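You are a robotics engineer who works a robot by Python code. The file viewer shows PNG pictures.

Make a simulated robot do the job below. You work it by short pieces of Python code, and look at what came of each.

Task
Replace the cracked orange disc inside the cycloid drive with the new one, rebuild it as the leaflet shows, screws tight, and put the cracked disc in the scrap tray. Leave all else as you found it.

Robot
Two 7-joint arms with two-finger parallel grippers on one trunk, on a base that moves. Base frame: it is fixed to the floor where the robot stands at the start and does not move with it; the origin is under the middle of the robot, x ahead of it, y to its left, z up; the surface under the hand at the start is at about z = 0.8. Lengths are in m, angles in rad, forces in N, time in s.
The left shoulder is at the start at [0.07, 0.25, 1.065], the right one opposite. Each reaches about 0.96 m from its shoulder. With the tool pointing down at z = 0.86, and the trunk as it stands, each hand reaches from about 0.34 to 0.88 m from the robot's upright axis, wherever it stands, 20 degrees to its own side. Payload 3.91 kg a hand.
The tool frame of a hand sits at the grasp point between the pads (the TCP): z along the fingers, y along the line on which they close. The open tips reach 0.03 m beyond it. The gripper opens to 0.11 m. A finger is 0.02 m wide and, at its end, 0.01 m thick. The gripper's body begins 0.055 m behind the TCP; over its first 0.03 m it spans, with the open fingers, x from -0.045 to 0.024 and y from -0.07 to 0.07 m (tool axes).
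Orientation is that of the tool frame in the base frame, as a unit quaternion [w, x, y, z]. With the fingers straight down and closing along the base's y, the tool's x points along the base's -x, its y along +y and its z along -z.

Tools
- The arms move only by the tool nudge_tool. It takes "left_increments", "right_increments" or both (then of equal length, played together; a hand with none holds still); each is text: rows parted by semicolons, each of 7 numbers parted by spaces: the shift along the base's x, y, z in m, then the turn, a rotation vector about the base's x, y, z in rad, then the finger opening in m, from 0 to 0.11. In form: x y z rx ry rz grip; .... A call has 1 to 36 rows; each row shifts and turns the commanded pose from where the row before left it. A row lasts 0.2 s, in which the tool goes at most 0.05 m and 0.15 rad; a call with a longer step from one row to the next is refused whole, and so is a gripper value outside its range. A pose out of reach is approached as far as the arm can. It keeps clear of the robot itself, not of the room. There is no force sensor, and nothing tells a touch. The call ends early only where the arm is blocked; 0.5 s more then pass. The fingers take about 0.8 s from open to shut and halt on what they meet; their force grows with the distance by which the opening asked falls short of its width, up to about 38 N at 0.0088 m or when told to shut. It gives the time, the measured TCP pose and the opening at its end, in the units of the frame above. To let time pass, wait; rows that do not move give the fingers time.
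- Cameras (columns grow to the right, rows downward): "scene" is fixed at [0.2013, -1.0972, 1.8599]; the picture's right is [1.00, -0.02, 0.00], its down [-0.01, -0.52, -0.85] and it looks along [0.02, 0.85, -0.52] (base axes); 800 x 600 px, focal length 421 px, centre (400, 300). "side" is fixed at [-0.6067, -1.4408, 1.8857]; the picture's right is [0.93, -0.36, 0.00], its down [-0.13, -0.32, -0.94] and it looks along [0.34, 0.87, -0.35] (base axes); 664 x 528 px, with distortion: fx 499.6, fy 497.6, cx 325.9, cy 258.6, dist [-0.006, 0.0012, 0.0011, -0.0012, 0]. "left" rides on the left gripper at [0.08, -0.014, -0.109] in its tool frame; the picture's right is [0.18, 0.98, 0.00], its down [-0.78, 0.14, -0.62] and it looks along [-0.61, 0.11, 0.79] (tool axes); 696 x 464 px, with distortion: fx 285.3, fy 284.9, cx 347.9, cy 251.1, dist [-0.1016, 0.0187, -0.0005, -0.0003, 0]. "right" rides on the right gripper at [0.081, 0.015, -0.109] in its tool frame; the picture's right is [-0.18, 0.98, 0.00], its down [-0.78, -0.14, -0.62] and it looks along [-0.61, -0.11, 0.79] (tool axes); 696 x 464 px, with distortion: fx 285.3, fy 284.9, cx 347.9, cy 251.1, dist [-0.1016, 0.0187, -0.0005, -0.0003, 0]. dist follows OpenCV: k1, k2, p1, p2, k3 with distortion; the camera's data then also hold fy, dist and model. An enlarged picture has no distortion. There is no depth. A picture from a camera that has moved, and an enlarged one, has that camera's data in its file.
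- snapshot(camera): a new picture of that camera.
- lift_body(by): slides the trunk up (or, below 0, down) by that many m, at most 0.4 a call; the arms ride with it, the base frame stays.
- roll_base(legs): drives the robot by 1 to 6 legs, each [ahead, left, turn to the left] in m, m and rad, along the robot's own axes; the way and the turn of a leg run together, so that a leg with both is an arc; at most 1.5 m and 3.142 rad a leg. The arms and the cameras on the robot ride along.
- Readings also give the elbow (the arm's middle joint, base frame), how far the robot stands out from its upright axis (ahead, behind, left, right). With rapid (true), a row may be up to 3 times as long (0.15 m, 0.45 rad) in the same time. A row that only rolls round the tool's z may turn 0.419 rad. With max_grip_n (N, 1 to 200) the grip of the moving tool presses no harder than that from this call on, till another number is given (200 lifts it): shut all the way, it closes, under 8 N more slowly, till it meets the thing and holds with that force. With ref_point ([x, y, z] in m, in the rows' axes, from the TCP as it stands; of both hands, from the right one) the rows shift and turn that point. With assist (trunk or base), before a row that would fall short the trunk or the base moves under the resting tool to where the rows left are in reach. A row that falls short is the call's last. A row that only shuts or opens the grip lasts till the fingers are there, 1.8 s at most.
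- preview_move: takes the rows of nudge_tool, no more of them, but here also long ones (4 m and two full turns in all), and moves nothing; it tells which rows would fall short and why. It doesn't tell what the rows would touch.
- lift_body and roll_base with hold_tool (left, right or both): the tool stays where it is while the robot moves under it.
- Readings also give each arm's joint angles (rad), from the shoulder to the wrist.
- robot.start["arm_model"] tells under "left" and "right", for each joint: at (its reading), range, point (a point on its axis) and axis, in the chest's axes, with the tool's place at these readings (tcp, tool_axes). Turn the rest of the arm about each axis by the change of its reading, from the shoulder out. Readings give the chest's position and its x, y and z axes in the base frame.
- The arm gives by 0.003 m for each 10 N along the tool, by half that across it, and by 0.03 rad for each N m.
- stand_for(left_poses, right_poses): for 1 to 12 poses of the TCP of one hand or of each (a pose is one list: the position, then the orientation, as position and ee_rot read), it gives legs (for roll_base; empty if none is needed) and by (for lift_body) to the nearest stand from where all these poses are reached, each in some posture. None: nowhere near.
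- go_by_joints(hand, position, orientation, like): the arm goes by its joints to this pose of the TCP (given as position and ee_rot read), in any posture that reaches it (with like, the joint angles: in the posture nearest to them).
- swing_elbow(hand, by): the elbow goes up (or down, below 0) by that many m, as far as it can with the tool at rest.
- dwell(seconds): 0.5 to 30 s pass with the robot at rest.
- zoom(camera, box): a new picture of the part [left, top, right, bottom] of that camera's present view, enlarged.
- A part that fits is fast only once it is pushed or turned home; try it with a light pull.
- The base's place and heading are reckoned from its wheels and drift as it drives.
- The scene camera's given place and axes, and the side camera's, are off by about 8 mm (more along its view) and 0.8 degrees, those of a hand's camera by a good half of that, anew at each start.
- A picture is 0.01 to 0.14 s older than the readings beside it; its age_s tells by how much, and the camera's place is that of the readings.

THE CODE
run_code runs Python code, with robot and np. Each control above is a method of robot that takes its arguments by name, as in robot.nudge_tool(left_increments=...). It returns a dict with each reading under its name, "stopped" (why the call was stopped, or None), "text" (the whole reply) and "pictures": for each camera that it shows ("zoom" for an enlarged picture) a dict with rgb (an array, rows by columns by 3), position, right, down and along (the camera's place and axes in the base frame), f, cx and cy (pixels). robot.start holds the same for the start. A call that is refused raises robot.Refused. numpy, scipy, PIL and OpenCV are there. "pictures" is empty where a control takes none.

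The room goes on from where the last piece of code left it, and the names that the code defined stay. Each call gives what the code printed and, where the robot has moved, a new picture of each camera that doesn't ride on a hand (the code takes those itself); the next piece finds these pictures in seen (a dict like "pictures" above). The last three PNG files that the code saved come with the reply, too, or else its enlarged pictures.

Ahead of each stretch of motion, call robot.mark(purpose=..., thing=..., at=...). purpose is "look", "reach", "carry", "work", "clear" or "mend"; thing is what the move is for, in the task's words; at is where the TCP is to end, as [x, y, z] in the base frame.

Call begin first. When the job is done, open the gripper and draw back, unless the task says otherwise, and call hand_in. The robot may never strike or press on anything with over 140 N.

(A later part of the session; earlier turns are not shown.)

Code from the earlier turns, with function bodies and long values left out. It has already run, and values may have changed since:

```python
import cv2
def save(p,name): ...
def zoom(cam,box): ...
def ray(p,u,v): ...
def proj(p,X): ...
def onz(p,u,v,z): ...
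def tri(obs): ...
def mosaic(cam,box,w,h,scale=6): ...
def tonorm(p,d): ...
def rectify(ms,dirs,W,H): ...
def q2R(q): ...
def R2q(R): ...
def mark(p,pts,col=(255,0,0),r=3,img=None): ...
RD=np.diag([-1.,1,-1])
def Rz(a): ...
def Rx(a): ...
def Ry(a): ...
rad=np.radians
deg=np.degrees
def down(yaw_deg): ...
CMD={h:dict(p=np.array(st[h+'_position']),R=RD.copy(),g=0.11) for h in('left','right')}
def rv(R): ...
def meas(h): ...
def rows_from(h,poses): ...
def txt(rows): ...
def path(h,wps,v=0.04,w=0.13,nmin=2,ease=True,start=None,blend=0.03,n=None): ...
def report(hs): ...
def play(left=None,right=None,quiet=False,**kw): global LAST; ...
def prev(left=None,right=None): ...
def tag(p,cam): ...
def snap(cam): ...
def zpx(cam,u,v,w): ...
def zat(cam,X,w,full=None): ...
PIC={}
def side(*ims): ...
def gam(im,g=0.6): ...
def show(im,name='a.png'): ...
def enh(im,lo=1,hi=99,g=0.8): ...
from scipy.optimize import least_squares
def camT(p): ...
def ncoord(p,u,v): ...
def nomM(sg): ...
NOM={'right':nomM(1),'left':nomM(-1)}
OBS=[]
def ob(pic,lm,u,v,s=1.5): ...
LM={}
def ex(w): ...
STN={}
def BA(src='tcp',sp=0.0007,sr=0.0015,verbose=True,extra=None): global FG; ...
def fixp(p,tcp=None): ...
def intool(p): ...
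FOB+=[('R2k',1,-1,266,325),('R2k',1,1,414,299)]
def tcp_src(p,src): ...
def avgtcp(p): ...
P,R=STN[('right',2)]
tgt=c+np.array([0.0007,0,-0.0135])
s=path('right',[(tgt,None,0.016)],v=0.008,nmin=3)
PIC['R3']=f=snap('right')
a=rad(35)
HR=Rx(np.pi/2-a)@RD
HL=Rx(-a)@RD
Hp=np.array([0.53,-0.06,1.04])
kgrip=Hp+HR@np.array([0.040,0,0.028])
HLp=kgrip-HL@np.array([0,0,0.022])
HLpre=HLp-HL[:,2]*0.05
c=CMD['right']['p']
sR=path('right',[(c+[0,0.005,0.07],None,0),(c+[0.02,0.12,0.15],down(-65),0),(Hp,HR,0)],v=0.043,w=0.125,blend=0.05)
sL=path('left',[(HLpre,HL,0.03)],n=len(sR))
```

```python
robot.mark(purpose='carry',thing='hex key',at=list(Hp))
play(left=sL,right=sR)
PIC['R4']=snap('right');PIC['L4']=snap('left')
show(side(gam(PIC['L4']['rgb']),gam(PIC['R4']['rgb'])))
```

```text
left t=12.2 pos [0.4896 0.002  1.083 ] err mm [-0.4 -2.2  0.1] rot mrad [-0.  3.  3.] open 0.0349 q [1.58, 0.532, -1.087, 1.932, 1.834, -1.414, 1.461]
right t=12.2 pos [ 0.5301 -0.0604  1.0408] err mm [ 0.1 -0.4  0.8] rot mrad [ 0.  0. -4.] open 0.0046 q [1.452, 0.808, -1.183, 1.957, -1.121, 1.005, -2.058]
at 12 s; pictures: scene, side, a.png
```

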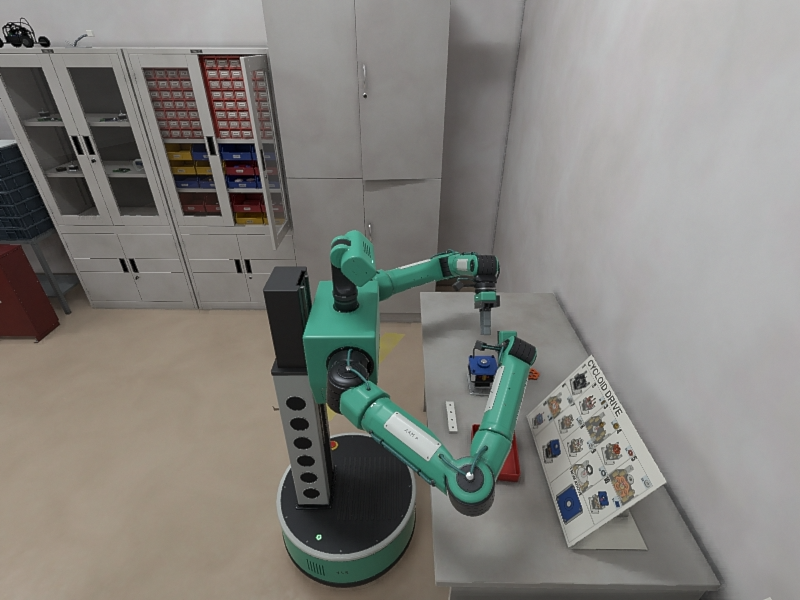

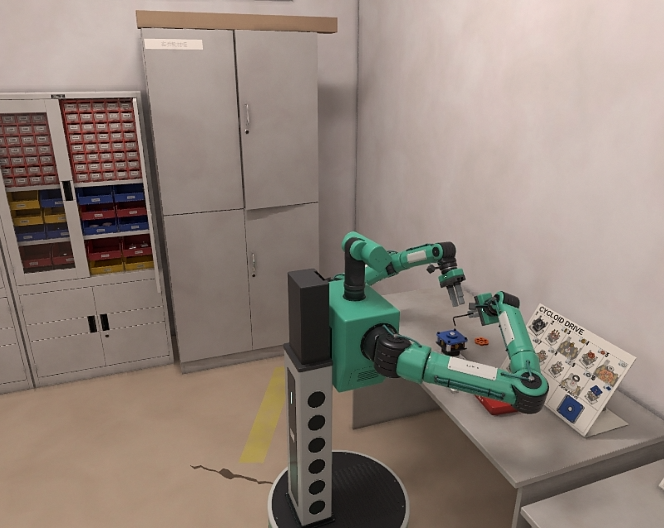

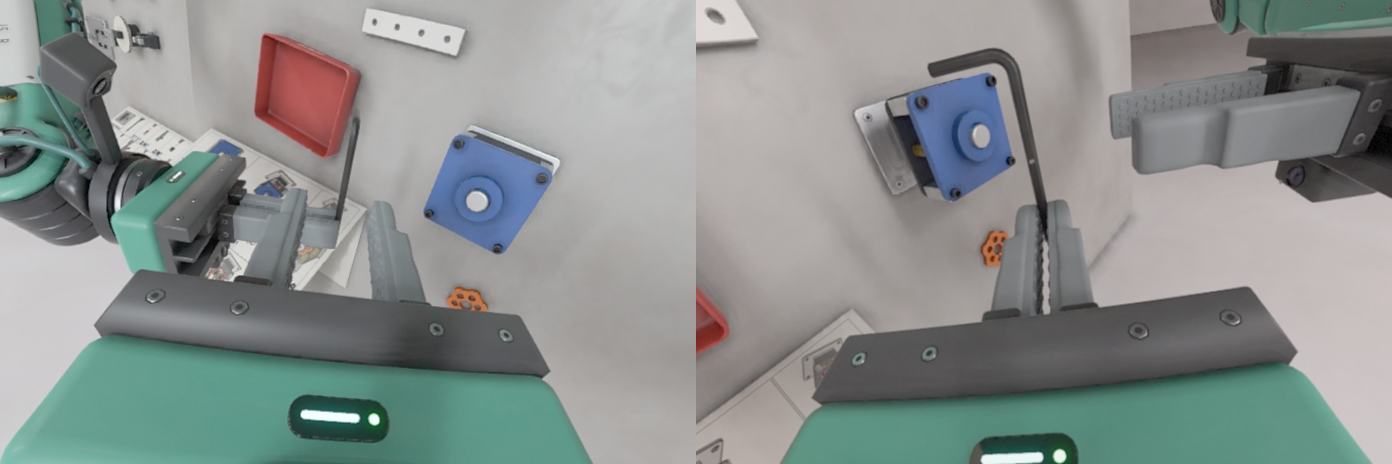

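```python
def crop(p,X,half,size=340,fx=True):
    """square crop around a 3D point; returns image and a function from crop px to picture px"""
    u,v=proj(fixp(p) if fx else p,X)[0]; s=2*half/size
    M=np.array([[s,0,u-half],[0,s,v-half]])
    im=cv2.warpAffine(p['rgb'],M,(size,size),flags=cv2.INTER_CUBIC|cv2.WARP_INVERSE_MAP)
    return im,(lambda a,b:(u-half+s*a,v-half+s*b))
SC=['NL','NR','FL','FR']
rows=[];BK={}
for st_,cam in (('L4','left'),('R4','right')):
    ims=[]
    for n in SC:
        PIC[st_+n]=zat(cam,LM[n],70,fixp(PIC[st_]))
        im,BK[st_+n]=crop(PIC[st_+n],LM[n],90); ims.append(gam(im,0.5))
    rows.append(side(*ims))
ims=[]
for n in SC:
    im,BK['R0'+n]=crop(PIC['R0'+n],LM[n],90); ims.append(gam(im,0.5))
rows.append(side(*ims))
show(np.vstack(rows))
PIC['L4r']=zpx('left',413,45,130);PIC['L4k']=zpx('left',340,175,200)
show(side(PIC['L4r']['rgb'],gam(PIC['L4k']['rgb'])),'b.png')
```

```text
at 12 s; pictures: a.png, b.png
```

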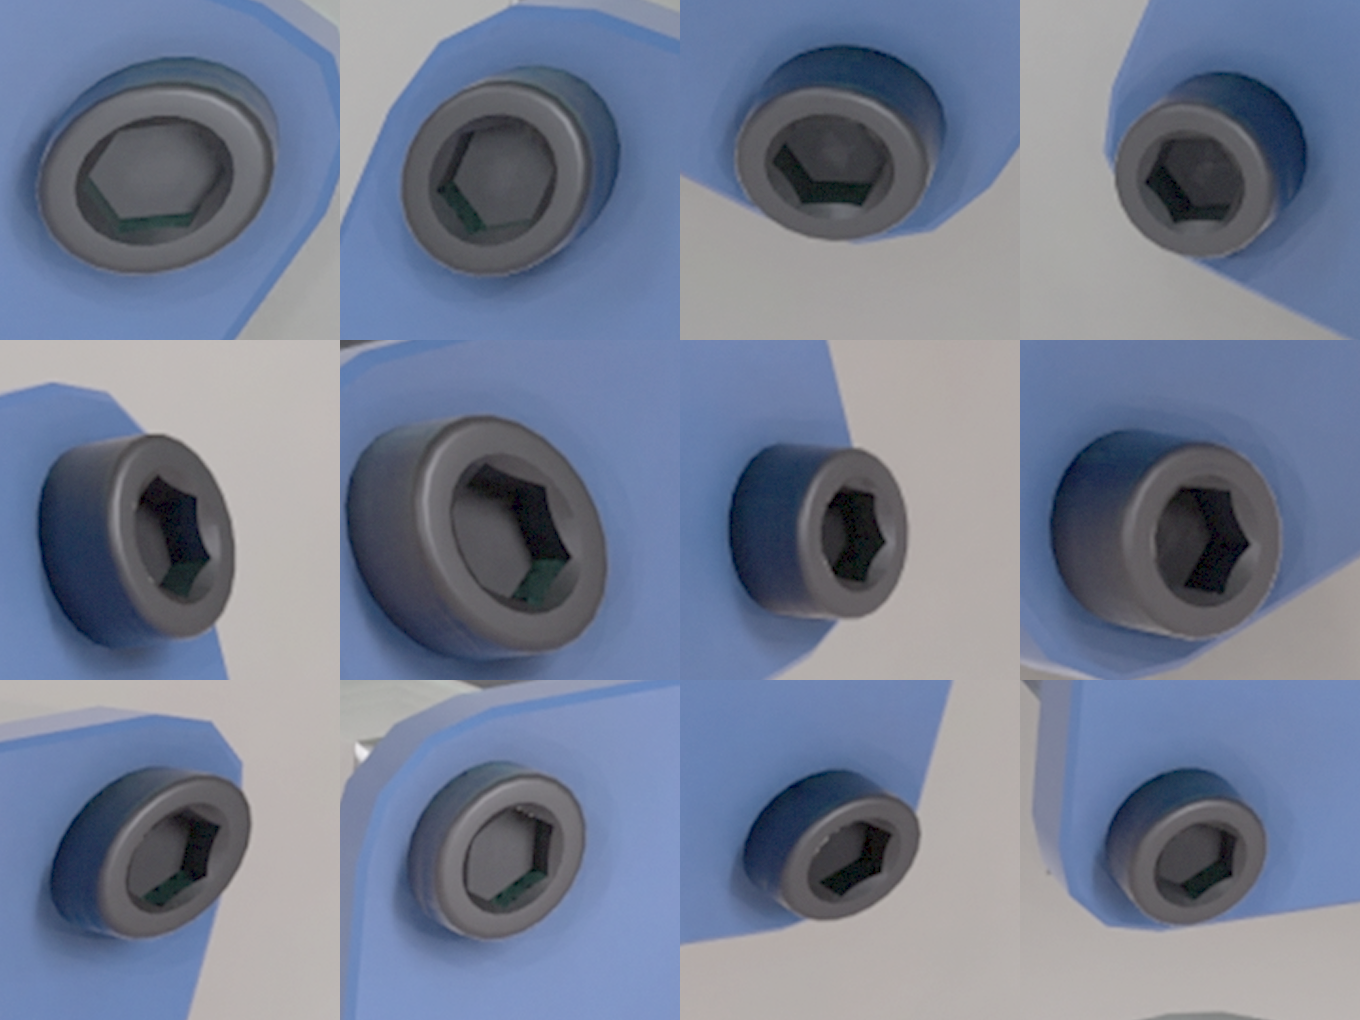

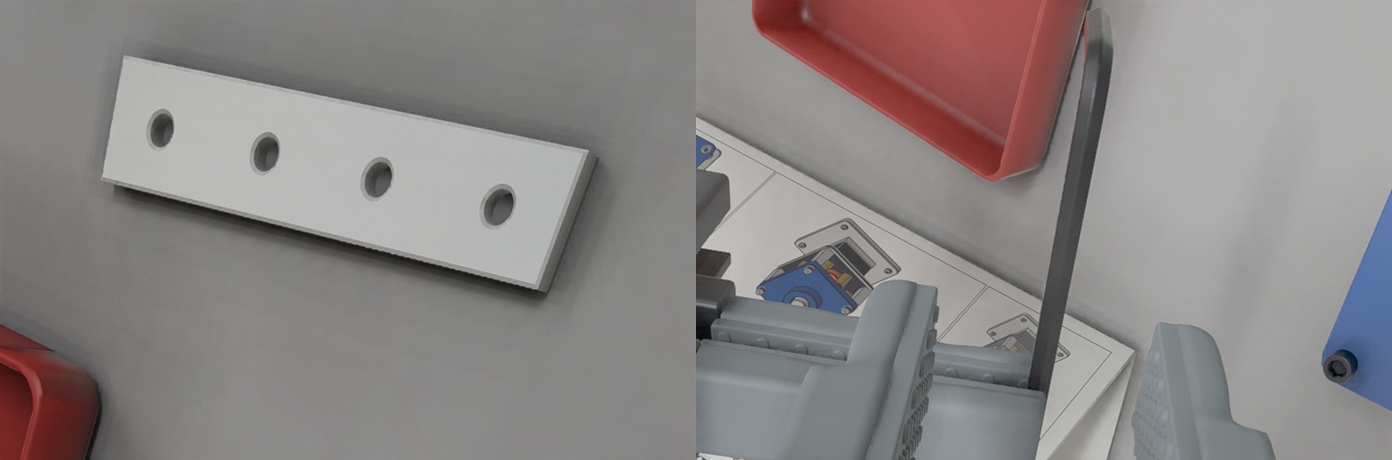

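```python
OBS[:]=[o for o in OBS if not(o[0]=='R0d' and o[1] in SC)]
for st_,pts in (('L4',[(155,180),(155.5,179),(150.5,166.5),(172.5,182)]),('R4',[(173,196.5),(175,193),(175,192.5),(184,201)]),('R0',[(175.5,177.5),(171,178.5),(170.5,175.5),(178,181)])):
    for n,q in zip(SC,pts): ob(st_+n,n,*BK[st_+n](*q),1.0)
for i,q in enumerate([(161,129),(265,152),(378,177.5),(498.5,205.5)]): ob('L4r','rk%d'%i,*q,1)
PIC['L4k']['open']=0.030
BA('cam',verbose=False);BA('tcp',verbose=False);BA('avg',sp=0.0006,sr=0.0015)
# opening seen in the picture
p=intool(PIC['L4k'])
def onplane(p,u,v,n,d):
    r=ray(p,u,v); n=np.array(n,float); return p['position']+r*(d-p['position']@n)/(r@n)
print(onplane(p,241,286,[0,0,1],0.03),onplane(p,463,322,[0,0,1],0.03))
def rect(p,c,half,size=300,R=None):
    """view of the plane through c from above: picture up = +x, left = +y"""
    R=np.eye(3) if R is None else R
    g=(np.arange(size)-(size-1)/2)*2*half/size
    U,V=np.meshgrid(g,g); X=np.array(c)+np.stack([-V,-U,0*U],-1).reshape(-1,3)@R.T
    uv=proj(p,X).reshape(size,size,2).astype(np.float32)
    return cv2.remap(p['rgb'],uv[...,0],uv[...,1],cv2.INTER_CUBIC)
show(np.vstack([side(*[gam(rect(fixp(PIC[s_+n]),LM[n],0.006,340),0.5) for n in SC]) for s_ in ('L4','R0')]))
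```

```text
cost 21.6 FG [ 9.7596  0.8364 29.8171]
left [-0.87  6.38 -1.22  1.86 -0.61  8.2 ] +- [0.4 0.7 0.5 3.4 2.3 2.2]
right [-1.42 -0.37  5.62 -1.36  2.7   8.13] +- [0.4 0.4 0.6 2.  2.1 1.3]
cost 19.9 FG [ 9.7535  0.7986 29.9947]
left [-0.89  6.98 -0.92  4.86 -0.91  9.67] +- [0.4 0.7 0.5 3.4 2.3 2.2]
right [-1.71 -0.57  5.74 -2.68  4.52  8.06] +- [0.4 0.4 0.5 2.  2.1 1.3]
cost 20.6 FG [ 9.7563  0.813  29.8956]
left [-0.87  6.68 -1.1   3.35 -0.72  8.93] +- [0.4 0.7 0.5 3.3 2.2 2.1]
right [-1.57 -0.46  5.72 -1.99  3.47  8.17] +- [0.4 0.3 0.5 2.  2.  1.3]
('scene', 0) [ 1.  14.8 -4.4 -5.9  1.9  0.9]
('side', 0) [-4.8 -2.1 -0.6  5.2  1.8 -4.2]
('right', 0) [ 0.4 -0.1 -0.3 -0.2 -0.8 -0.4]
('left', 0) [-0.1 -0.2  0.2 -0.4  0.1 -0.1]
('right', 1) [ 0.4 -0.1  0.2 -0.1 -0.3 -0.4]
('right', 2) [-0.3 -0.2 -0.1 -0.   0.   0.1]
('left', 4) [-0.3  0.2  0.6  0.2 -0.1 -0.2]
('right', 4) [-0.   0.3 -0.6  0.4  0.9  0.5]
FL [0.5502 0.0755 0.8995] [0.5 0.6 0.8]
FR [ 0.548  -0.0024  0.8994] [0.5 0.5 0.8]
NL [0.4722 0.0777 0.8996] [0.5 0.6 0.8]
NR [ 0.47   -0.0001  0.8996] [0.4 0.4 0.7]
bFR [ 0.5435 -0.0087  0.8087] [0.7 0.9 1.2]
bNL [0.4765 0.0836 0.8083] [0.7 0.8 1.1]
bNR [ 0.4734 -0.0069  0.8093] [0.6 0.8 1.1]
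k5 [ 0.4256 -0.5051  0.8058] [0.4 0.6 1.1]
kA [ 0.4104 -0.4627  0.8065] [0.6 0.5 3.3]
kB [ 0.4253 -0.4714  0.8075] [0.5 0.5 3.1]
kC [ 0.3901 -0.4598  0.8041] [0.7 0.5 2.4]
kD [ 0.3906 -0.4653  0.8041] [0.7 0.5 2.4]
kE [ 0.4284 -0.5522  0.8033] [0.5 0.7 1.1]
kS [ 0.3901 -0.4624  0.803 ] [0.5 0.5 1.2]
rk0 [ 0.3841 -0.1666  0.811 ] [0.5 0.6 1.3]
rk1 [ 0.385  -0.1347  0.8114] [0.5 0.5 1.2]
rk2 [ 0.3859 -0.1026  0.8112] [0.5 0.5 1.2]
rk3 [ 0.3869 -0.0709  0.8107] [0.5 0.5 1.2]
shaft [0.51   0.0379 0.9082] [0.7 0.9 1.1]
[ 0.0098 -0.0184  0.03  ] [0.0096 0.0184 0.03  ]
at 12 s; pictures: a.png
```

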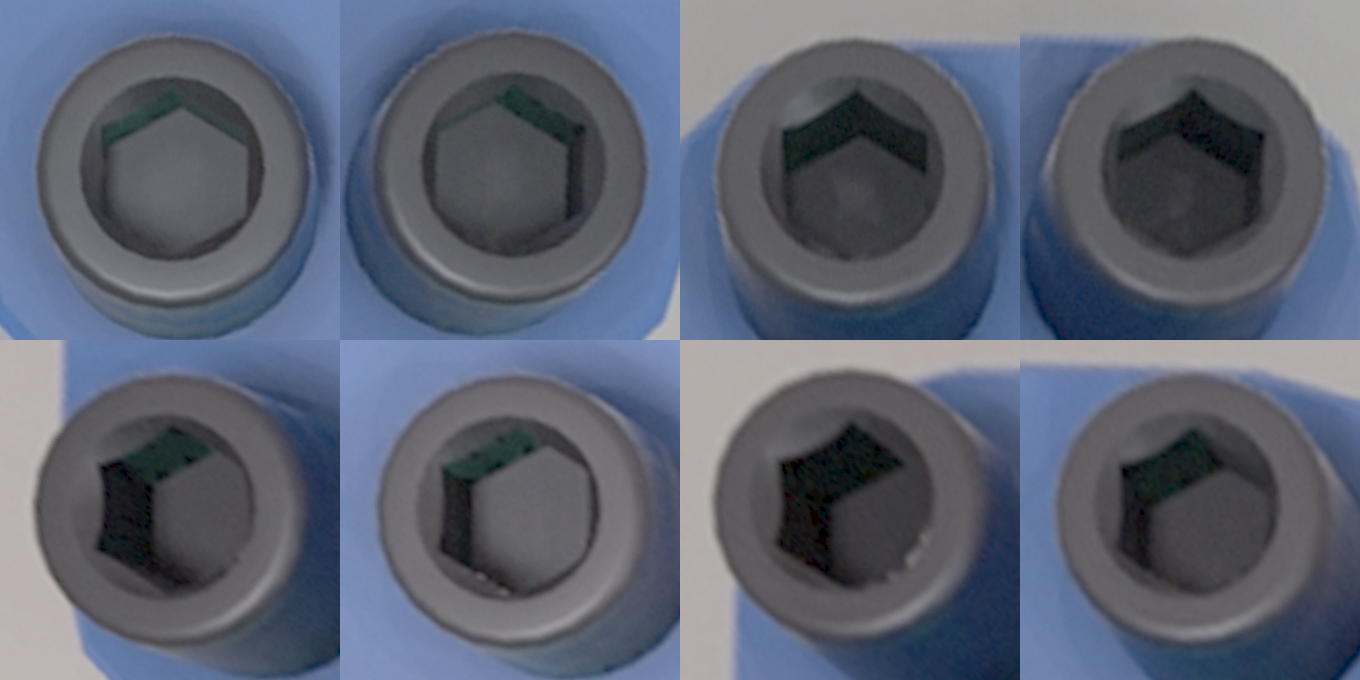

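```python
# key model: origin where the two arms' axes cross, x from the long end to the bend, z along the short arm
KL,KS,KB=0.0915,0.0325,0.010
def keyedges():
    a=np.arange(6)*np.pi/3; rr=0.005/np.sqrt(3); off=np.stack([rr*np.cos(a),rr*np.sin(a)],1)
    E=[]
    for o,y in off:
        pts=[[-KL,y,-o]]+[[-KB+(KB+o)*np.sin(t),y,KB-(KB+o)*np.cos(t)] for t in np.linspace(0,np.pi/2,7)]+[[o,y,KS]]
        E.append(np.array(pts))
    E.append(np.array([[o,y,KS] for o,y in list(off)+[off[0]]]));E.append(np.array([[-KL,y,-o] for o,y in list(off)+[off[0]]]))
    return E
def lines(p,curves,col=(255,0,0),img=None,up=1):
    im=(gam(p['rgb']) if img is None else img).copy()
    if up!=1 and img is None: im=cv2.resize(im,None,fx=up,fy=up,interpolation=cv2.INTER_CUBIC)
    for c in curves:
        uv=(proj(p,c)+0.5)*up-0.5
        if np.abs(uv).max()<2e4: cv2.polylines(im,[np.round(uv*16).astype(np.int32)],False,col,1,cv2.LINE_AA,4)
    return im
PIC['R4k']=zpx('right',290,115,220)
kR=(np.array([0.0785,0,0.0283]),np.array([[1,0,0],[0,0,1],[0,-1,0]],float).T)
P,R=STN[('right',4)]; ko,kr=P+R@kR[0],R@kR[1]
cur=[ko+e@kr.T for e in keyedges()]
show(side(lines(fixp(PIC['L4k']),cur),lines(fixp(PIC['R4k']),cur)))
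Pl_,Rl_=STN[('left',4)]; print(Rl_.T@(ko-Pl_)*1e3,rv(Rl_.T@kr)*1e3)
```

```text
[38.1609  3.2745 70.5504] [-1.2656  1.7581  6.5795]
at 12 s; pictures: a.png
```

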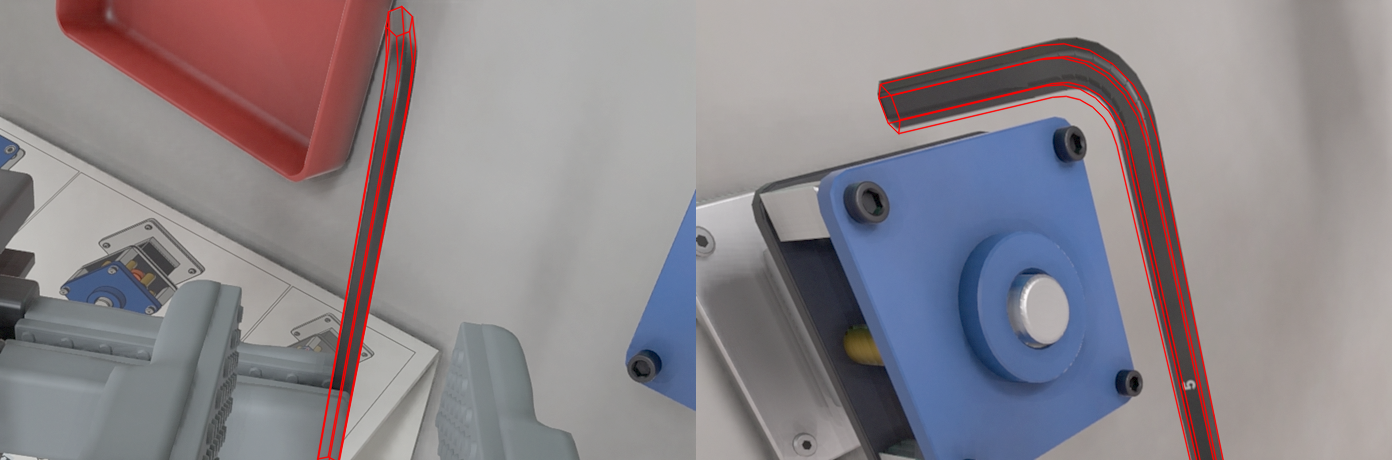

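```python
_path=path
def path(h,wps,**kw):
    """as before, but the opening is ordered in one step per leg"""
    s=_path(h,wps,**kw)
    g0=CMD[h]['g'] if kw.get('start') is None else kw['start'][2]
    G=[g0]
    for w_ in wps: G.append(G[-1] if w_[2] is None else w_[2])
    out=[];cur=g0;seq=[g for i,g in enumerate(G) if i==0 or g!=G[i-1]];j=0
    for q,S,g in s:
        while j+1<len(seq) and abs(g-seq[j])>1e-9 and not(j>0 and min(seq[j-1],seq[j])-1e-9<=g<=max(seq[j-1],seq[j])+1e-9 and not passed): j+=1;passed=False
        if abs(g-seq[j])<=1e-9: passed=True
        out.append((q,S,seq[j]))
    out[-1]=(out[-1][0],out[-1][1],G[-1]); return out
def hold(h,g,n=1,at=None):
    return [((CMD[h]['p'] if at is None else at[0]),(CMD[h]['R'] if at is None else at[1]),g)]*n
tgt=CMD['left']['p']+HL@np.array([-0.001,0.0031,0.0485])
robot.mark(purpose='reach',thing='hex key',at=list(tgt))
s=path('left',[(tgt,None,0.022)],v=0.02);print([x[2] for x in s])
play(left=s+hold('left',0,1,s[-1]))
PIC['R5']=snap('right');PIC['L5']=snap('left');PIC['L5k']=zpx('left',345,170,200);PIC['R5k']=zpx('right',310,130,240)
show(side(gam(PIC['L5k']['rgb']),gam(PIC['R5k']['rgb'])));report(['right'])
```

```text
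[0.022, 0.022, 0.022, 0.022]
left t=13.9 pos [ 0.4894 -0.0246  1.0406] err mm [-1.6 -3.6 -0.8] rot mrad [-0. -7. -2.] open 0.0037 q [1.522, 0.494, -1.141, 1.951, 1.737, -1.354, 1.473]
right t=13.9 pos [ 0.53   -0.0603  1.0405] err mm [ 0.  -0.3  0.5] rot mrad [ 0.  4. -3.] open 0.0046 q [1.452, 0.806, -1.183, 1.955, -1.117, 1.007, -2.061]
at 14 s; pictures: scene, side, a.png
```

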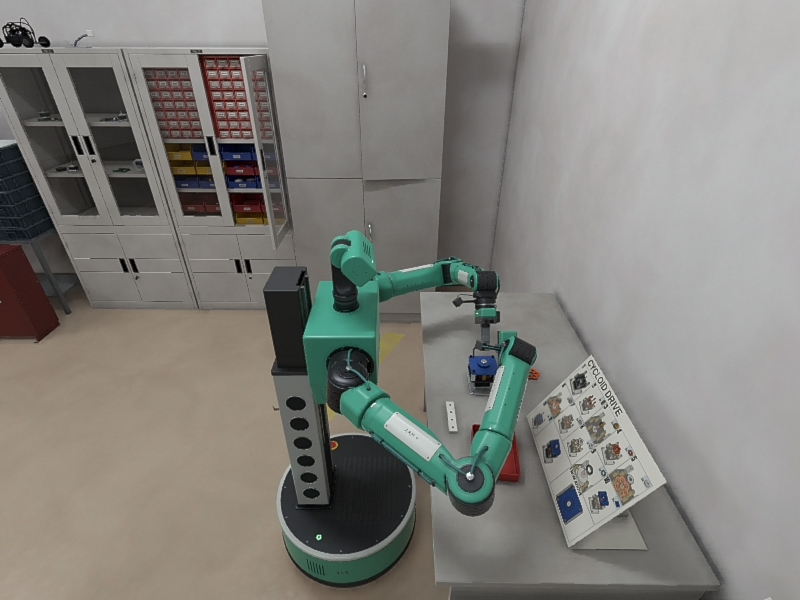

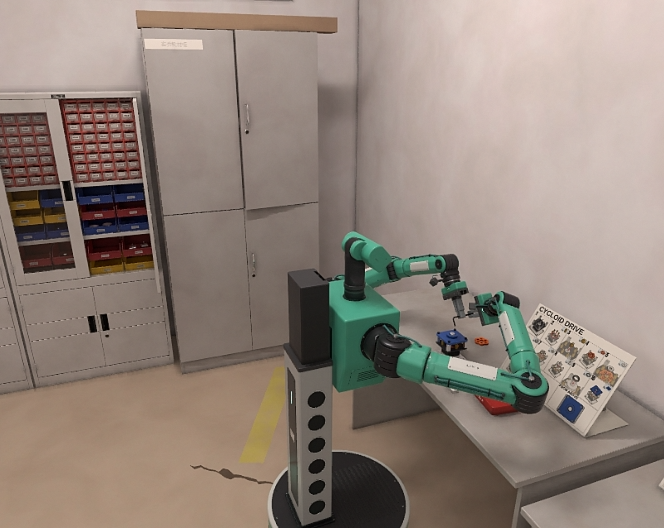

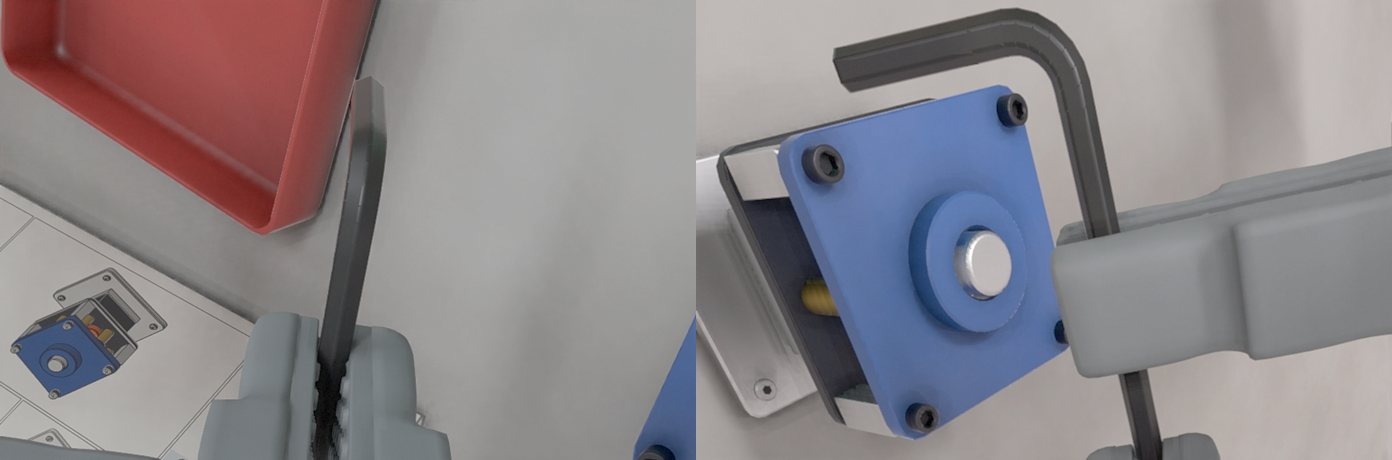

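```python
HAND=dict(L=(CMD['left']['p'].copy(),HL),R=(CMD['right']['p'].copy(),HR))
TIP=np.array([0.0395,0,0.054])
OFF={'left':np.array([-0.0005,-0.0025,0]),'right':np.array([-0.0008,-0.0005,0])}
DY=-1.6
obsR=np.array([0.53,-0.19,1.0])
robot.mark(purpose='clear',thing='hex key',at=list(obsR))
c=CMD['right']['p']
sR=hold('right',0.025)+path('right',[(c-HR[:,2]*0.035,None,0.025),(obsR,None,0.025)],v=0.035,start=(c,HR,0.025))
play(right=sR)
Rk=down(DY-60)
tgt=LM['NR']+[0,0,0.012]-Rk@TIP-OFF['left']
robot.mark(purpose='carry',thing='hex key',at=list(tgt))
sL=path('left',[(tgt+[0,0,0.02],Rk,0),(tgt,Rk,0)],v=0.03,w=0.12)
play(left=sL,max_grip_n=200)
def look(n,X,wl=70,wr=70):
    for cam,c,w in (('left','L',wl),('right','R',wr)):
        if w:
            PIC[c+n]=f=snap(cam); PIC[c+n+'z']=zat(cam,X,w,fixp(f))
look('6',LM['NR']+[0,0,0.008],90,70)
show(np.vstack([side(gam(PIC['L6']['rgb']),gam(PIC['R6']['rgb'])),side(gam(PIC['L6z']['rgb']),gam(PIC['R6z']['rgb']))]))
```

```text
right t=16.0 pos [ 0.5281 -0.1911  1.0013] err mm [-1.9 -1.1  1.3] rot mrad [ 3.  2. -4.] open 0.0243 q [1.278, 1.082, -1.086, 1.948, -0.951, 1.117, -2.388]
left t=19.6 pos [ 0.4869 -0.0349  0.9673] err mm [-2.4 -2.5  1.7] rot mrad [-2.  4.  3.] open 0.0037 q [1.665, 0.258, -1.429, 1.803, 1.698, -1.707, 0.487]
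at 20 s; pictures: scene, side, a.png
```

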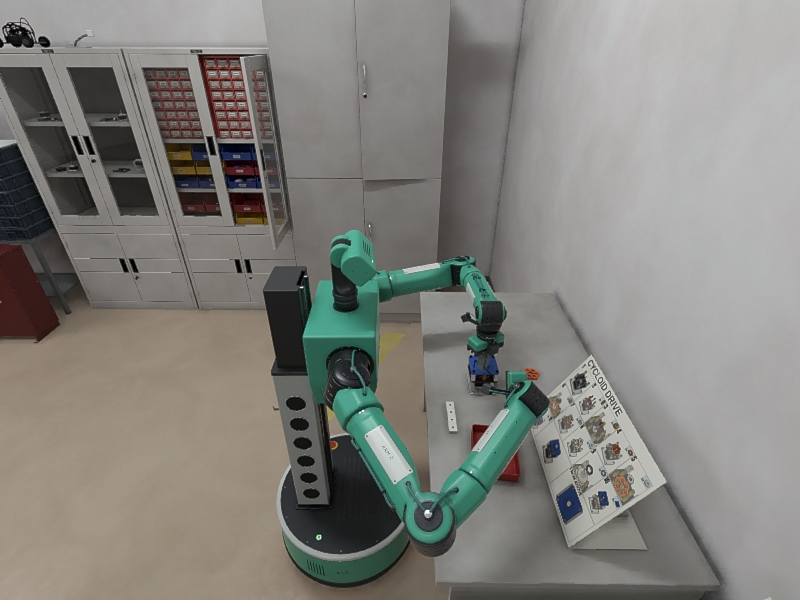

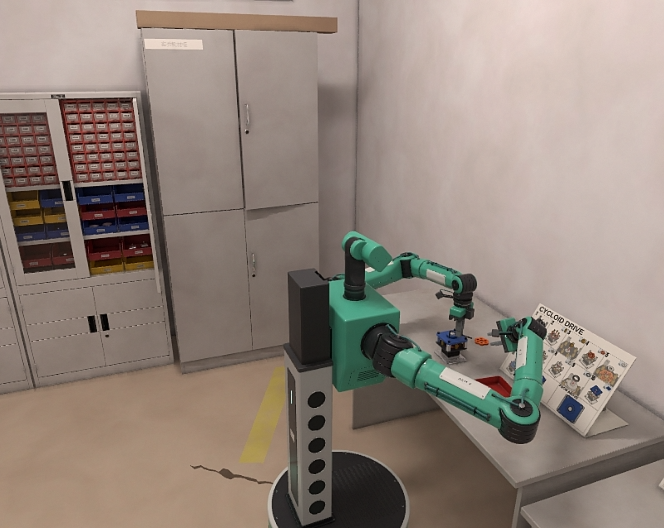

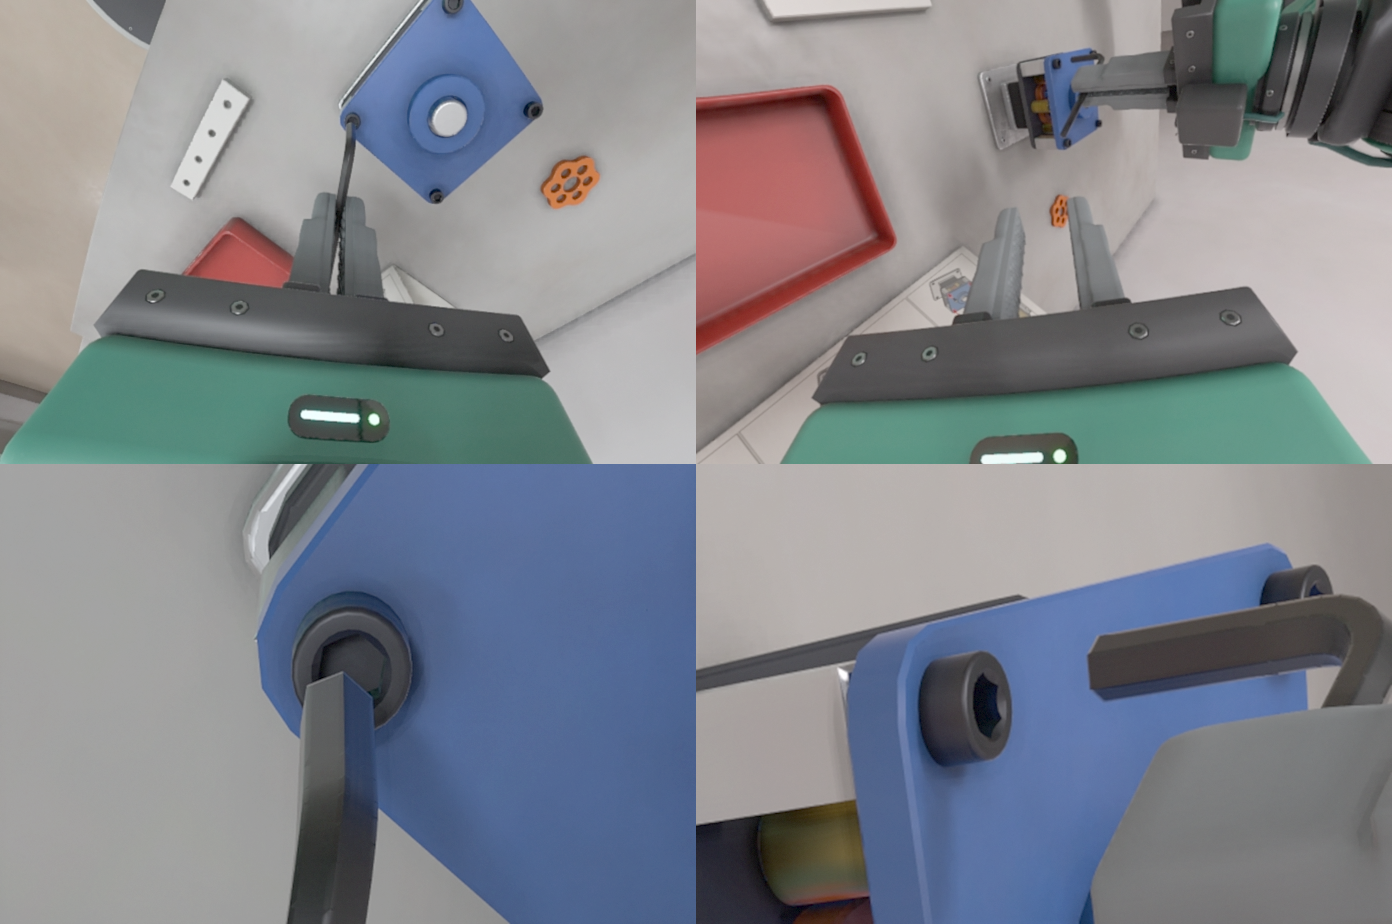

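```python
from scipy.ndimage import map_coordinates,gaussian_filter
def circ(c,r,n=72,R=None,a0=0,a1=360):
    a=rad(np.linspace(a0,a1,n)); X=np.stack([r*np.cos(a),r*np.sin(a),0*a],1)
    return np.array(c)+(X if R is None else X@R.T)
def findcirc(p,c,r,search=0.002,sign=1,mask=None,res=0.00004,R=None,rs=(0,),cap=80,chan=None):
    """centre of a circle of radius r in the plane through c (brighter outside for sign=1, any for 0)"""
    half=r+search+0.001; size=int(2*half/res)//2*2+1; res=2*half/size
    im=rect(p,c,half,size,R).astype(float)
    im=np.sqrt(im.mean(2)+1) if chan is None else chan(im)
    gy=gaussian_filter(im,2,order=(1,0));gx=gaussian_filter(im,2,order=(0,1))
    a=np.linspace(0,2*np.pi,120,endpoint=False)
    if mask is not None: a=a[mask(deg(a))]
    ux,uy=-np.sin(a),-np.cos(a); m=(size-1)/2; lim=np.percentile(np.hypot(gx,gy),97)
    def score(dx,dy,rr):
        X=m+dx[...,None]+ux*rr/res;Y=m+dy[...,None]+uy*rr/res
        g=map_coordinates(gx,[Y,X],order=1)*ux+map_coordinates(gy,[Y,X],order=1)*uy
        return np.clip(g*sign if sign else np.abs(g),-lim,lim).mean(-1)/lim
    best=None
    for dr in rs:
        g=np.arange(-search/res,search/res,2.);DX,DY_=np.meshgrid(g,g);S=score(DX,DY_,r+dr);i=np.unravel_index(S.argmax(),S.shape)
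        g=np.arange(-2,2.01,.25);DX,DY_=np.meshgrid(DX[i]+g,DY_[i]+g);S=score(DX,DY_,r+dr);i=np.unravel_index(S.argmax(),S.shape)
        if best is None or S[i]>best[0]: best=(S[i],DX[i],DY_[i],r+dr)
    d=np.array([-best[2]*res,-best[1]*res,0]); 
    return np.array(c)+(d if R is None else R@d),best[3],best[0]
ims=[]
for st_,cam in (('L6','left'),('R6','right')):
    row=[]
    for n in SC:
        if st_+n not in PIC: PIC[st_+n]=zat(cam,LM[n],60,fixp(PIC[st_]))
        p=fixp(PIC[st_+n]); c,r,sc_=findcirc(p,LM[n],0.00322,0.003,rs=(-0.00005,0,0.00005))
        print(st_,n,(c-LM[n])*1e3,r,round(sc_,2))
        im=lines(p,[circ(c,r)],img=gam(p['rgb'],0.5)); q=dict(PIC[st_+n]);q['rgb']=im
        row.append(crop(q,c,110)[0]); BK[st_+n]=proj(p,c)[0]
    ims.append(side(*row))
show(np.vstack(ims))
```

```text
L6 NL [ 0.06 -0.2   0.  ] 0.0032700000000000003 0.59
L6 NR [ 0.21 -0.01  0.  ] 0.0032700000000000003 0.63
L6 FL [-0.2  -0.11  0.  ] 0.0032700000000000003 0.75
L6 FR [-0.08  0.09  0.  ] 0.0032700000000000003 0.69
R6 NL [-1.53  3.08  0.  ] 0.00322 0.23
R6 NR [-0.21  2.    0.  ] 0.00317 0.38
R6 FL [0.45 3.04 0.  ] 0.00317 0.49
R6 FR [0.25 2.33 0.  ] 0.00317 0.55
at 20 s; pictures: a.png
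```

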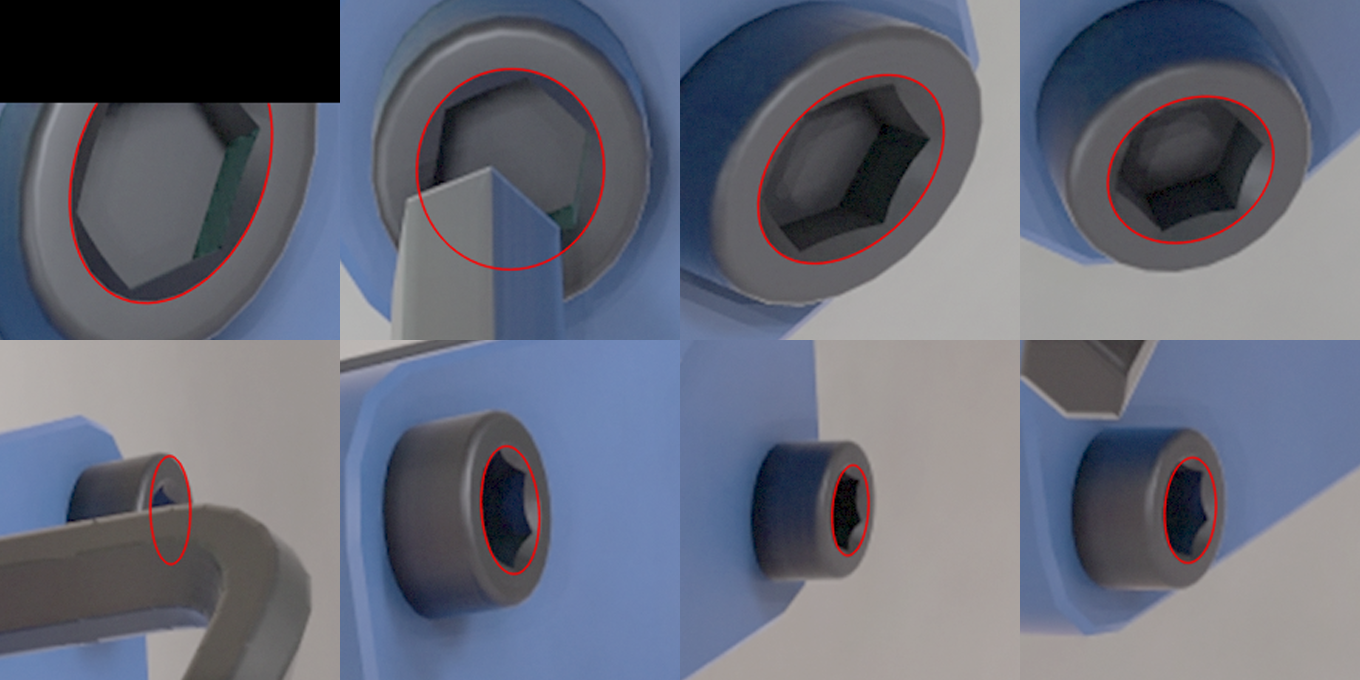

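```python
for n in SC: ob('L6'+n,n,*BK['L6'+n],1.0)
for n in SC[1:]: ob('R6'+n,n,*BK['R6'+n],1.0)
PIC['L6r']=zpx('left',210,138,200);PIC['L6n']=zpx('left',570,181,100)
for i in range(4):
    p=fixp(PIC['L6r']); c,r,sc_=findcirc(p,LM['rk%d'%i],0.0034,0.002,rs=np.arange(-3,4)*1e-4,res=0.0001); print((c-LM['rk%d'%i])*1e3,r,sc_)
BA('avg',sp=0.0006,sr=0.0015,verbose=False)
for k in STN:
    if k[0] in NOM:
        p=[q for q in PIC.values() if q['cam']==k[0] and q['k']==k[1]][0]
        print(k,'vs cmd',np.round((STN[k][0]-p['cmd'][0])*1e3,1),np.round(rv(STN[k][1]@p['cmd'][1].T)*1e3,1))
for n in SC: print(n,LM[n])
rr=0.005/np.sqrt(3)
PIC['R6k']=zpx('right',385,100,150)
KEY=[np.array([0.0395,0,0.0215]),np.eye(3)]
def keyworld(tcp): 
    P,R=tcp; return [P+(KEY[0]+e@KEY[1].T)@R.T for e in keyedges()]
cur=keyworld(STN[('left',PIC['L6']['k'])])
show(np.vstack([side(lines(fixp(PIC['L6z']),cur),lines(fixp(PIC['R6z']),cur)),side(gam(PIC['L6n']['rgb']),lines(fixp(PIC['R6k']),cur))]))
```

```text
[0.6853 0.6109 0.    ] 0.0034 0.9719054211782736
[0.8341 0.7597 0.    ] 0.0034 0.9792734314368857
[0.7349 0.3876 0.    ] 0.0034 0.9764991461648542
[0.5116 0.338  0.    ] 0.0034 0.9858377416161989
cost 23.2 FG [ 9.7526  0.8135 29.7848]
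left [-0.83  6.67 -1.26  3.12 -0.8   9.41] +- [0.4 0.5 0.5 2.2 1.9 1.5]
right [-1.65 -0.31  5.63 -1.04  3.81  8.45] +- [0.3 0.3 0.5 1.8 1.8 1.2]
('right', 0) vs cmd [-0.   0.5 -0.2] [-1.1  1.  -1. ]
('left', 0) vs cmd [-0.1 -0.6  0.1] [-0.6  2.  -1.2]
('right', 1) vs cmd [-1.9 -1.1  0.9] [ 6.4  3.4 -3.7]
('right', 2) vs cmd [-2.6 -1.4 -0.3] [0.2 4.8 0.1]
('left', 4) vs cmd [-0.6 -2.5  0.7] [-1.3  3.3  3.1]
('right', 4) vs cmd [-0.4  0.6  0.4] [ 0.6  0.6 -3.4]
('left', 7) vs cmd [-1.5 -2.6  1.8] [-1.5  2.6  1.7]
('right', 7) vs cmd [-1.5 -0.3  0.9] [ 1.6  1.6 -0.9]
NL [0.4722 0.0777 0.8998]
NR [ 0.4699 -0.0001  0.8998]
FL [0.5501 0.0755 0.8997]
FR [ 0.5479 -0.0024  0.8997]
at 20 s; pictures: a.png
```

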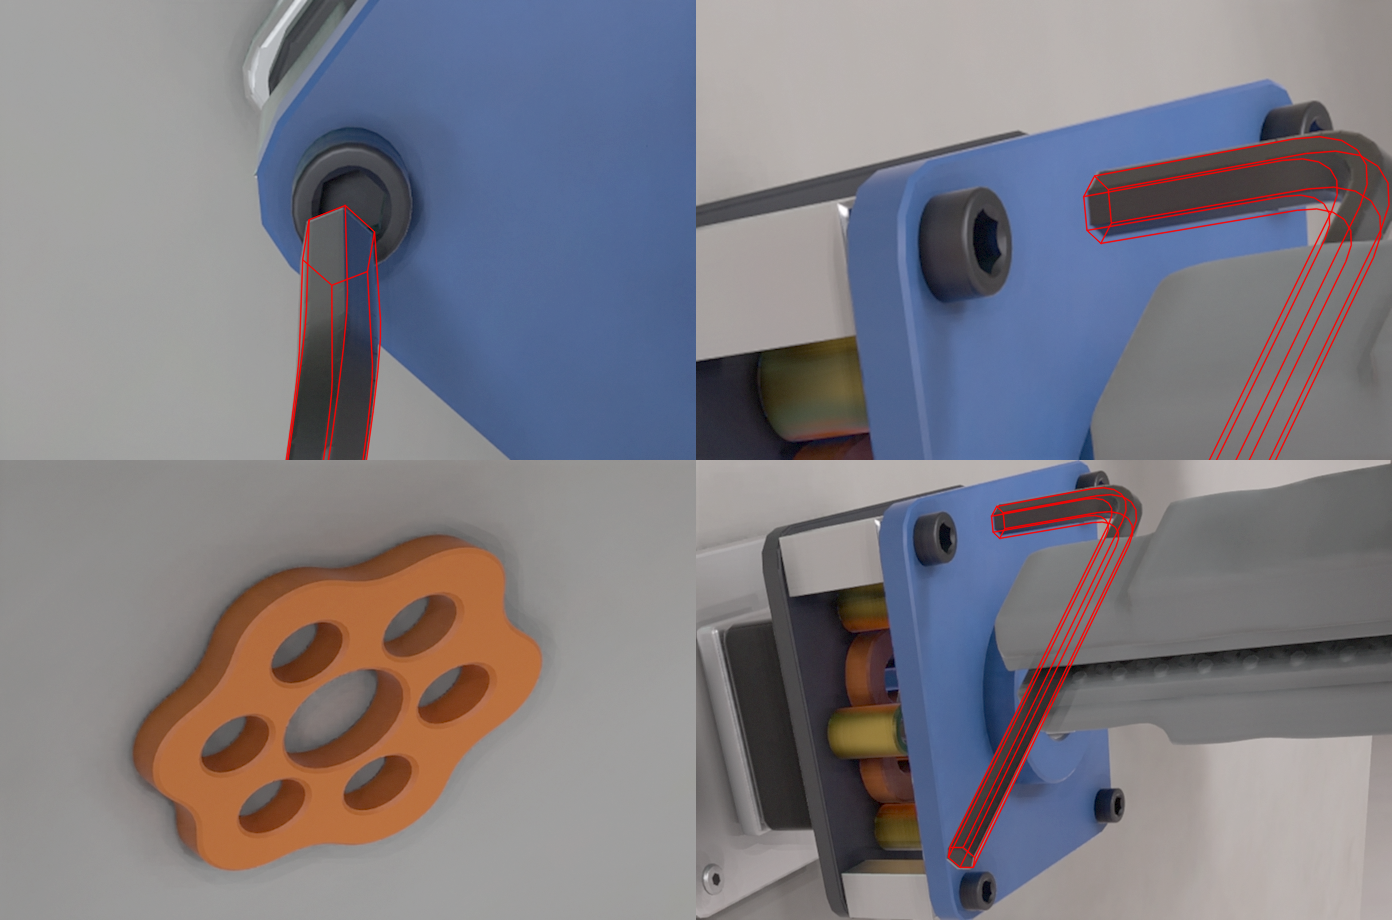

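```python
kL=PIC['L6']['k'];P,R=STN[('left',kL)]
def tipv(a): return np.array([rr*np.cos(rad(a)),rr*np.sin(rad(a)),0])
TOBS=[('L6z',0,343,208),('L6z',-60,307,220),('L6z',60,373,233),('R6z',-60,402,170),('R6z',-120,393,190),('R6z',180,394,225),('R6z',120,407,237)]
def rs_(x): return np.concatenate([proj(fixp(PIC[n]),P+R@(x+tipv(a)))[0]-[u,v] for n,a,u,v in TOBS])
s=least_squares(rs_,TIP,x_scale=1e-3);TIP=s.x;print(TIP*1e3,np.round(s.fun,1))
KEY[0]=TIP-[0,0,KS]
d=LM['NR']-(P+R@TIP);print('to go',d*1e3)
def drivepose(n,names=SC,verbose=True,minsc=0.45,r0=0.00325):
    """refine the pose of a hand camera from the screw sockets it sees"""
    f=PIC[n];cam=f['cam'];P0,R0=avgtcp(f);f0=fixp(f,(P0,R0));ob_=[]
    for m in names:
        u,v=proj(f0,LM[m])[0]
        if not(12<u<684 and 8<v<290): continue
        z=PIC[n+m]=zpx(cam,u,v,60);p=fixp(z,(P0,R0))
        c,r,sc_=findcirc(p,LM[m],r0,0.0025 if cam=='left' else 0.004)
        if verbose: print('  ',m,np.round((c-LM[m])*1e3,2),round(sc_,2),end=';')
        if sc_>minsc: ob_.append((z,m,proj(p,c)[0]))
    def res(x):
        T=(P0+x[:3],ex(x[3:])@R0)
        return np.r_[np.concatenate([proj(fixp(z,T),LM[m])[0]-uv for z,m,uv in ob_])/1.2,x[:3]/0.0007,x[3:]/0.0018]
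    s=least_squares(res,np.zeros(6),x_scale=1e-3,loss='soft_l1');T=(P0+s.x[:3],ex(s.x[3:])@R0);STN[(cam,f['k'])]=T
    if verbose: print(' res',np.round(s.fun[:-6],1),'vs cmd',np.round((T[0]-f['cmd'][0])*1e3,2),np.round(rv(T[1]@f['cmd'][1].T)*1e3,1))
    return T
tgt=CMD['left']['p']+d+[0,0,0.002]
robot.mark(purpose='reach',thing='screw',at=list(tgt))
play(left=path('left',[(tgt,None,0)],v=0.006))
def keylook(n,S):
    look(n,LM[S]+[0,0,0.002],50,50)
    T=drivepose('L'+n); tip=T[0]+T[1]@TIP; print('tip-socket mm',np.round((tip-LM[S])*1e3,2))
    show(side(gam(PIC['L'+n+'z']['rgb'],0.5),gam(PIC['R'+n+'z']['rgb'],0.5)))
    return tip-LM[S]
e=keylook('7','NR')
```

```text
[39.5691 -0.2548 53.3689] [-1.4 -2.5 -1.7 -0.2 -2.  -1.   0.7  1.6 -1.1  2.2  1.2  1.1  2.   2.2]
to go [  1.4827   0.2449 -14.2115]
left t=20.7 pos [ 0.488  -0.0341  0.9557] err mm [-2.7 -2.   2.3] rot mrad [-2.  4.  3.] open 0.0037 q [1.646, 0.26, -1.443, 1.81, 1.677, -1.693, 0.487]
   NR [0.08 0.33 0.  ] 0.37;   FL [0.31 0.63 0.  ] 0.69;   FR [0.29 0.3  0.  ] 0.65; res [-0.1  0.1  0.1 -0.1] vs cmd [-2.8  -2.45  1.07] [-2.   3.2  1.5]
tip-socket mm [-1.27  0.1   1.3 ]
at 21 s; pictures: scene, side, a.png
```

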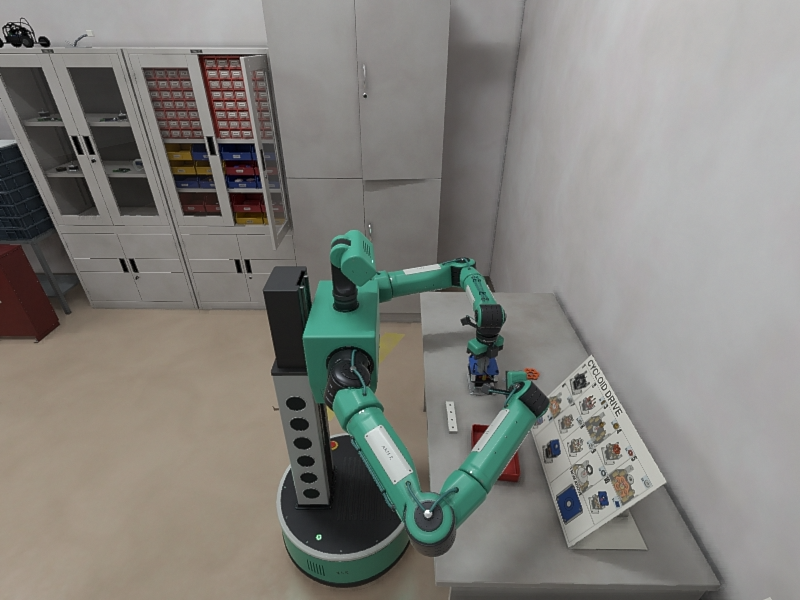

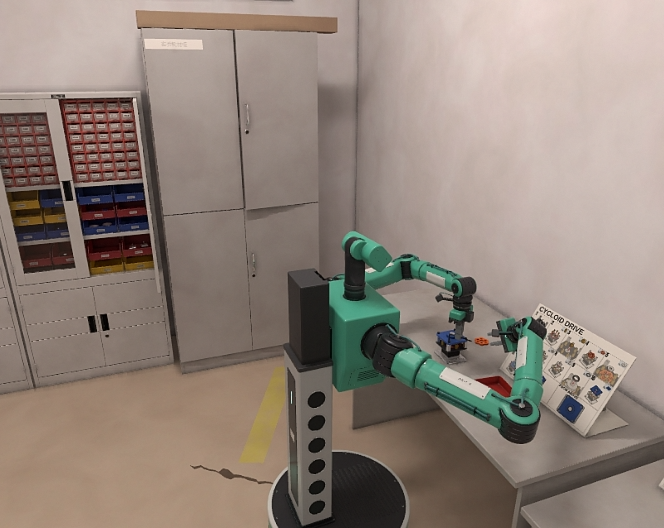

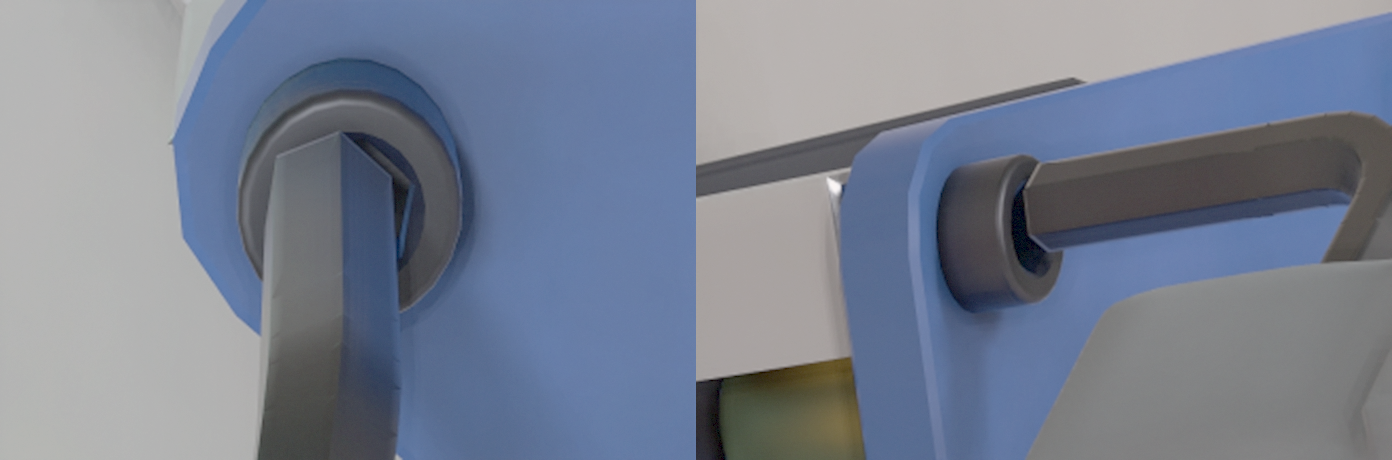

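```python
def step(h,d,g=None,n=1,**kw):
    c=CMD[h]; return play(**{h:[(c['p']+np.array(d)*(i+1)/n,c['R'],c['g'] if g is None else g) for i in range(n)]},**kw)
step('left',[0.00127,-0.0001,-0.0006])
e=keylook('8','NR')
```

```text
left t=21.2 pos [ 0.4904 -0.0347  0.9531] err mm [-1.6 -2.5  0.3] rot mrad [-2.  4.  3.] open 0.0037 q [1.646, 0.26, -1.443, 1.803, 1.676, -1.693, 0.482]
   NR [-0.72 -0.16  0.  ] 0.62;   FL [-0.98 -0.47  0.  ] 0.74;   FR [-1.04 -0.23  0.  ] 0.67; res [-0.3  0.  -0.1  0.1  0.5 -0. ] vs cmd [-1.63 -2.36  0.58] [-0.6  3.7  3. ]
tip-socket mm [1.08 0.13 0.27]
at 21 s; pictures: scene, side, a.png
```

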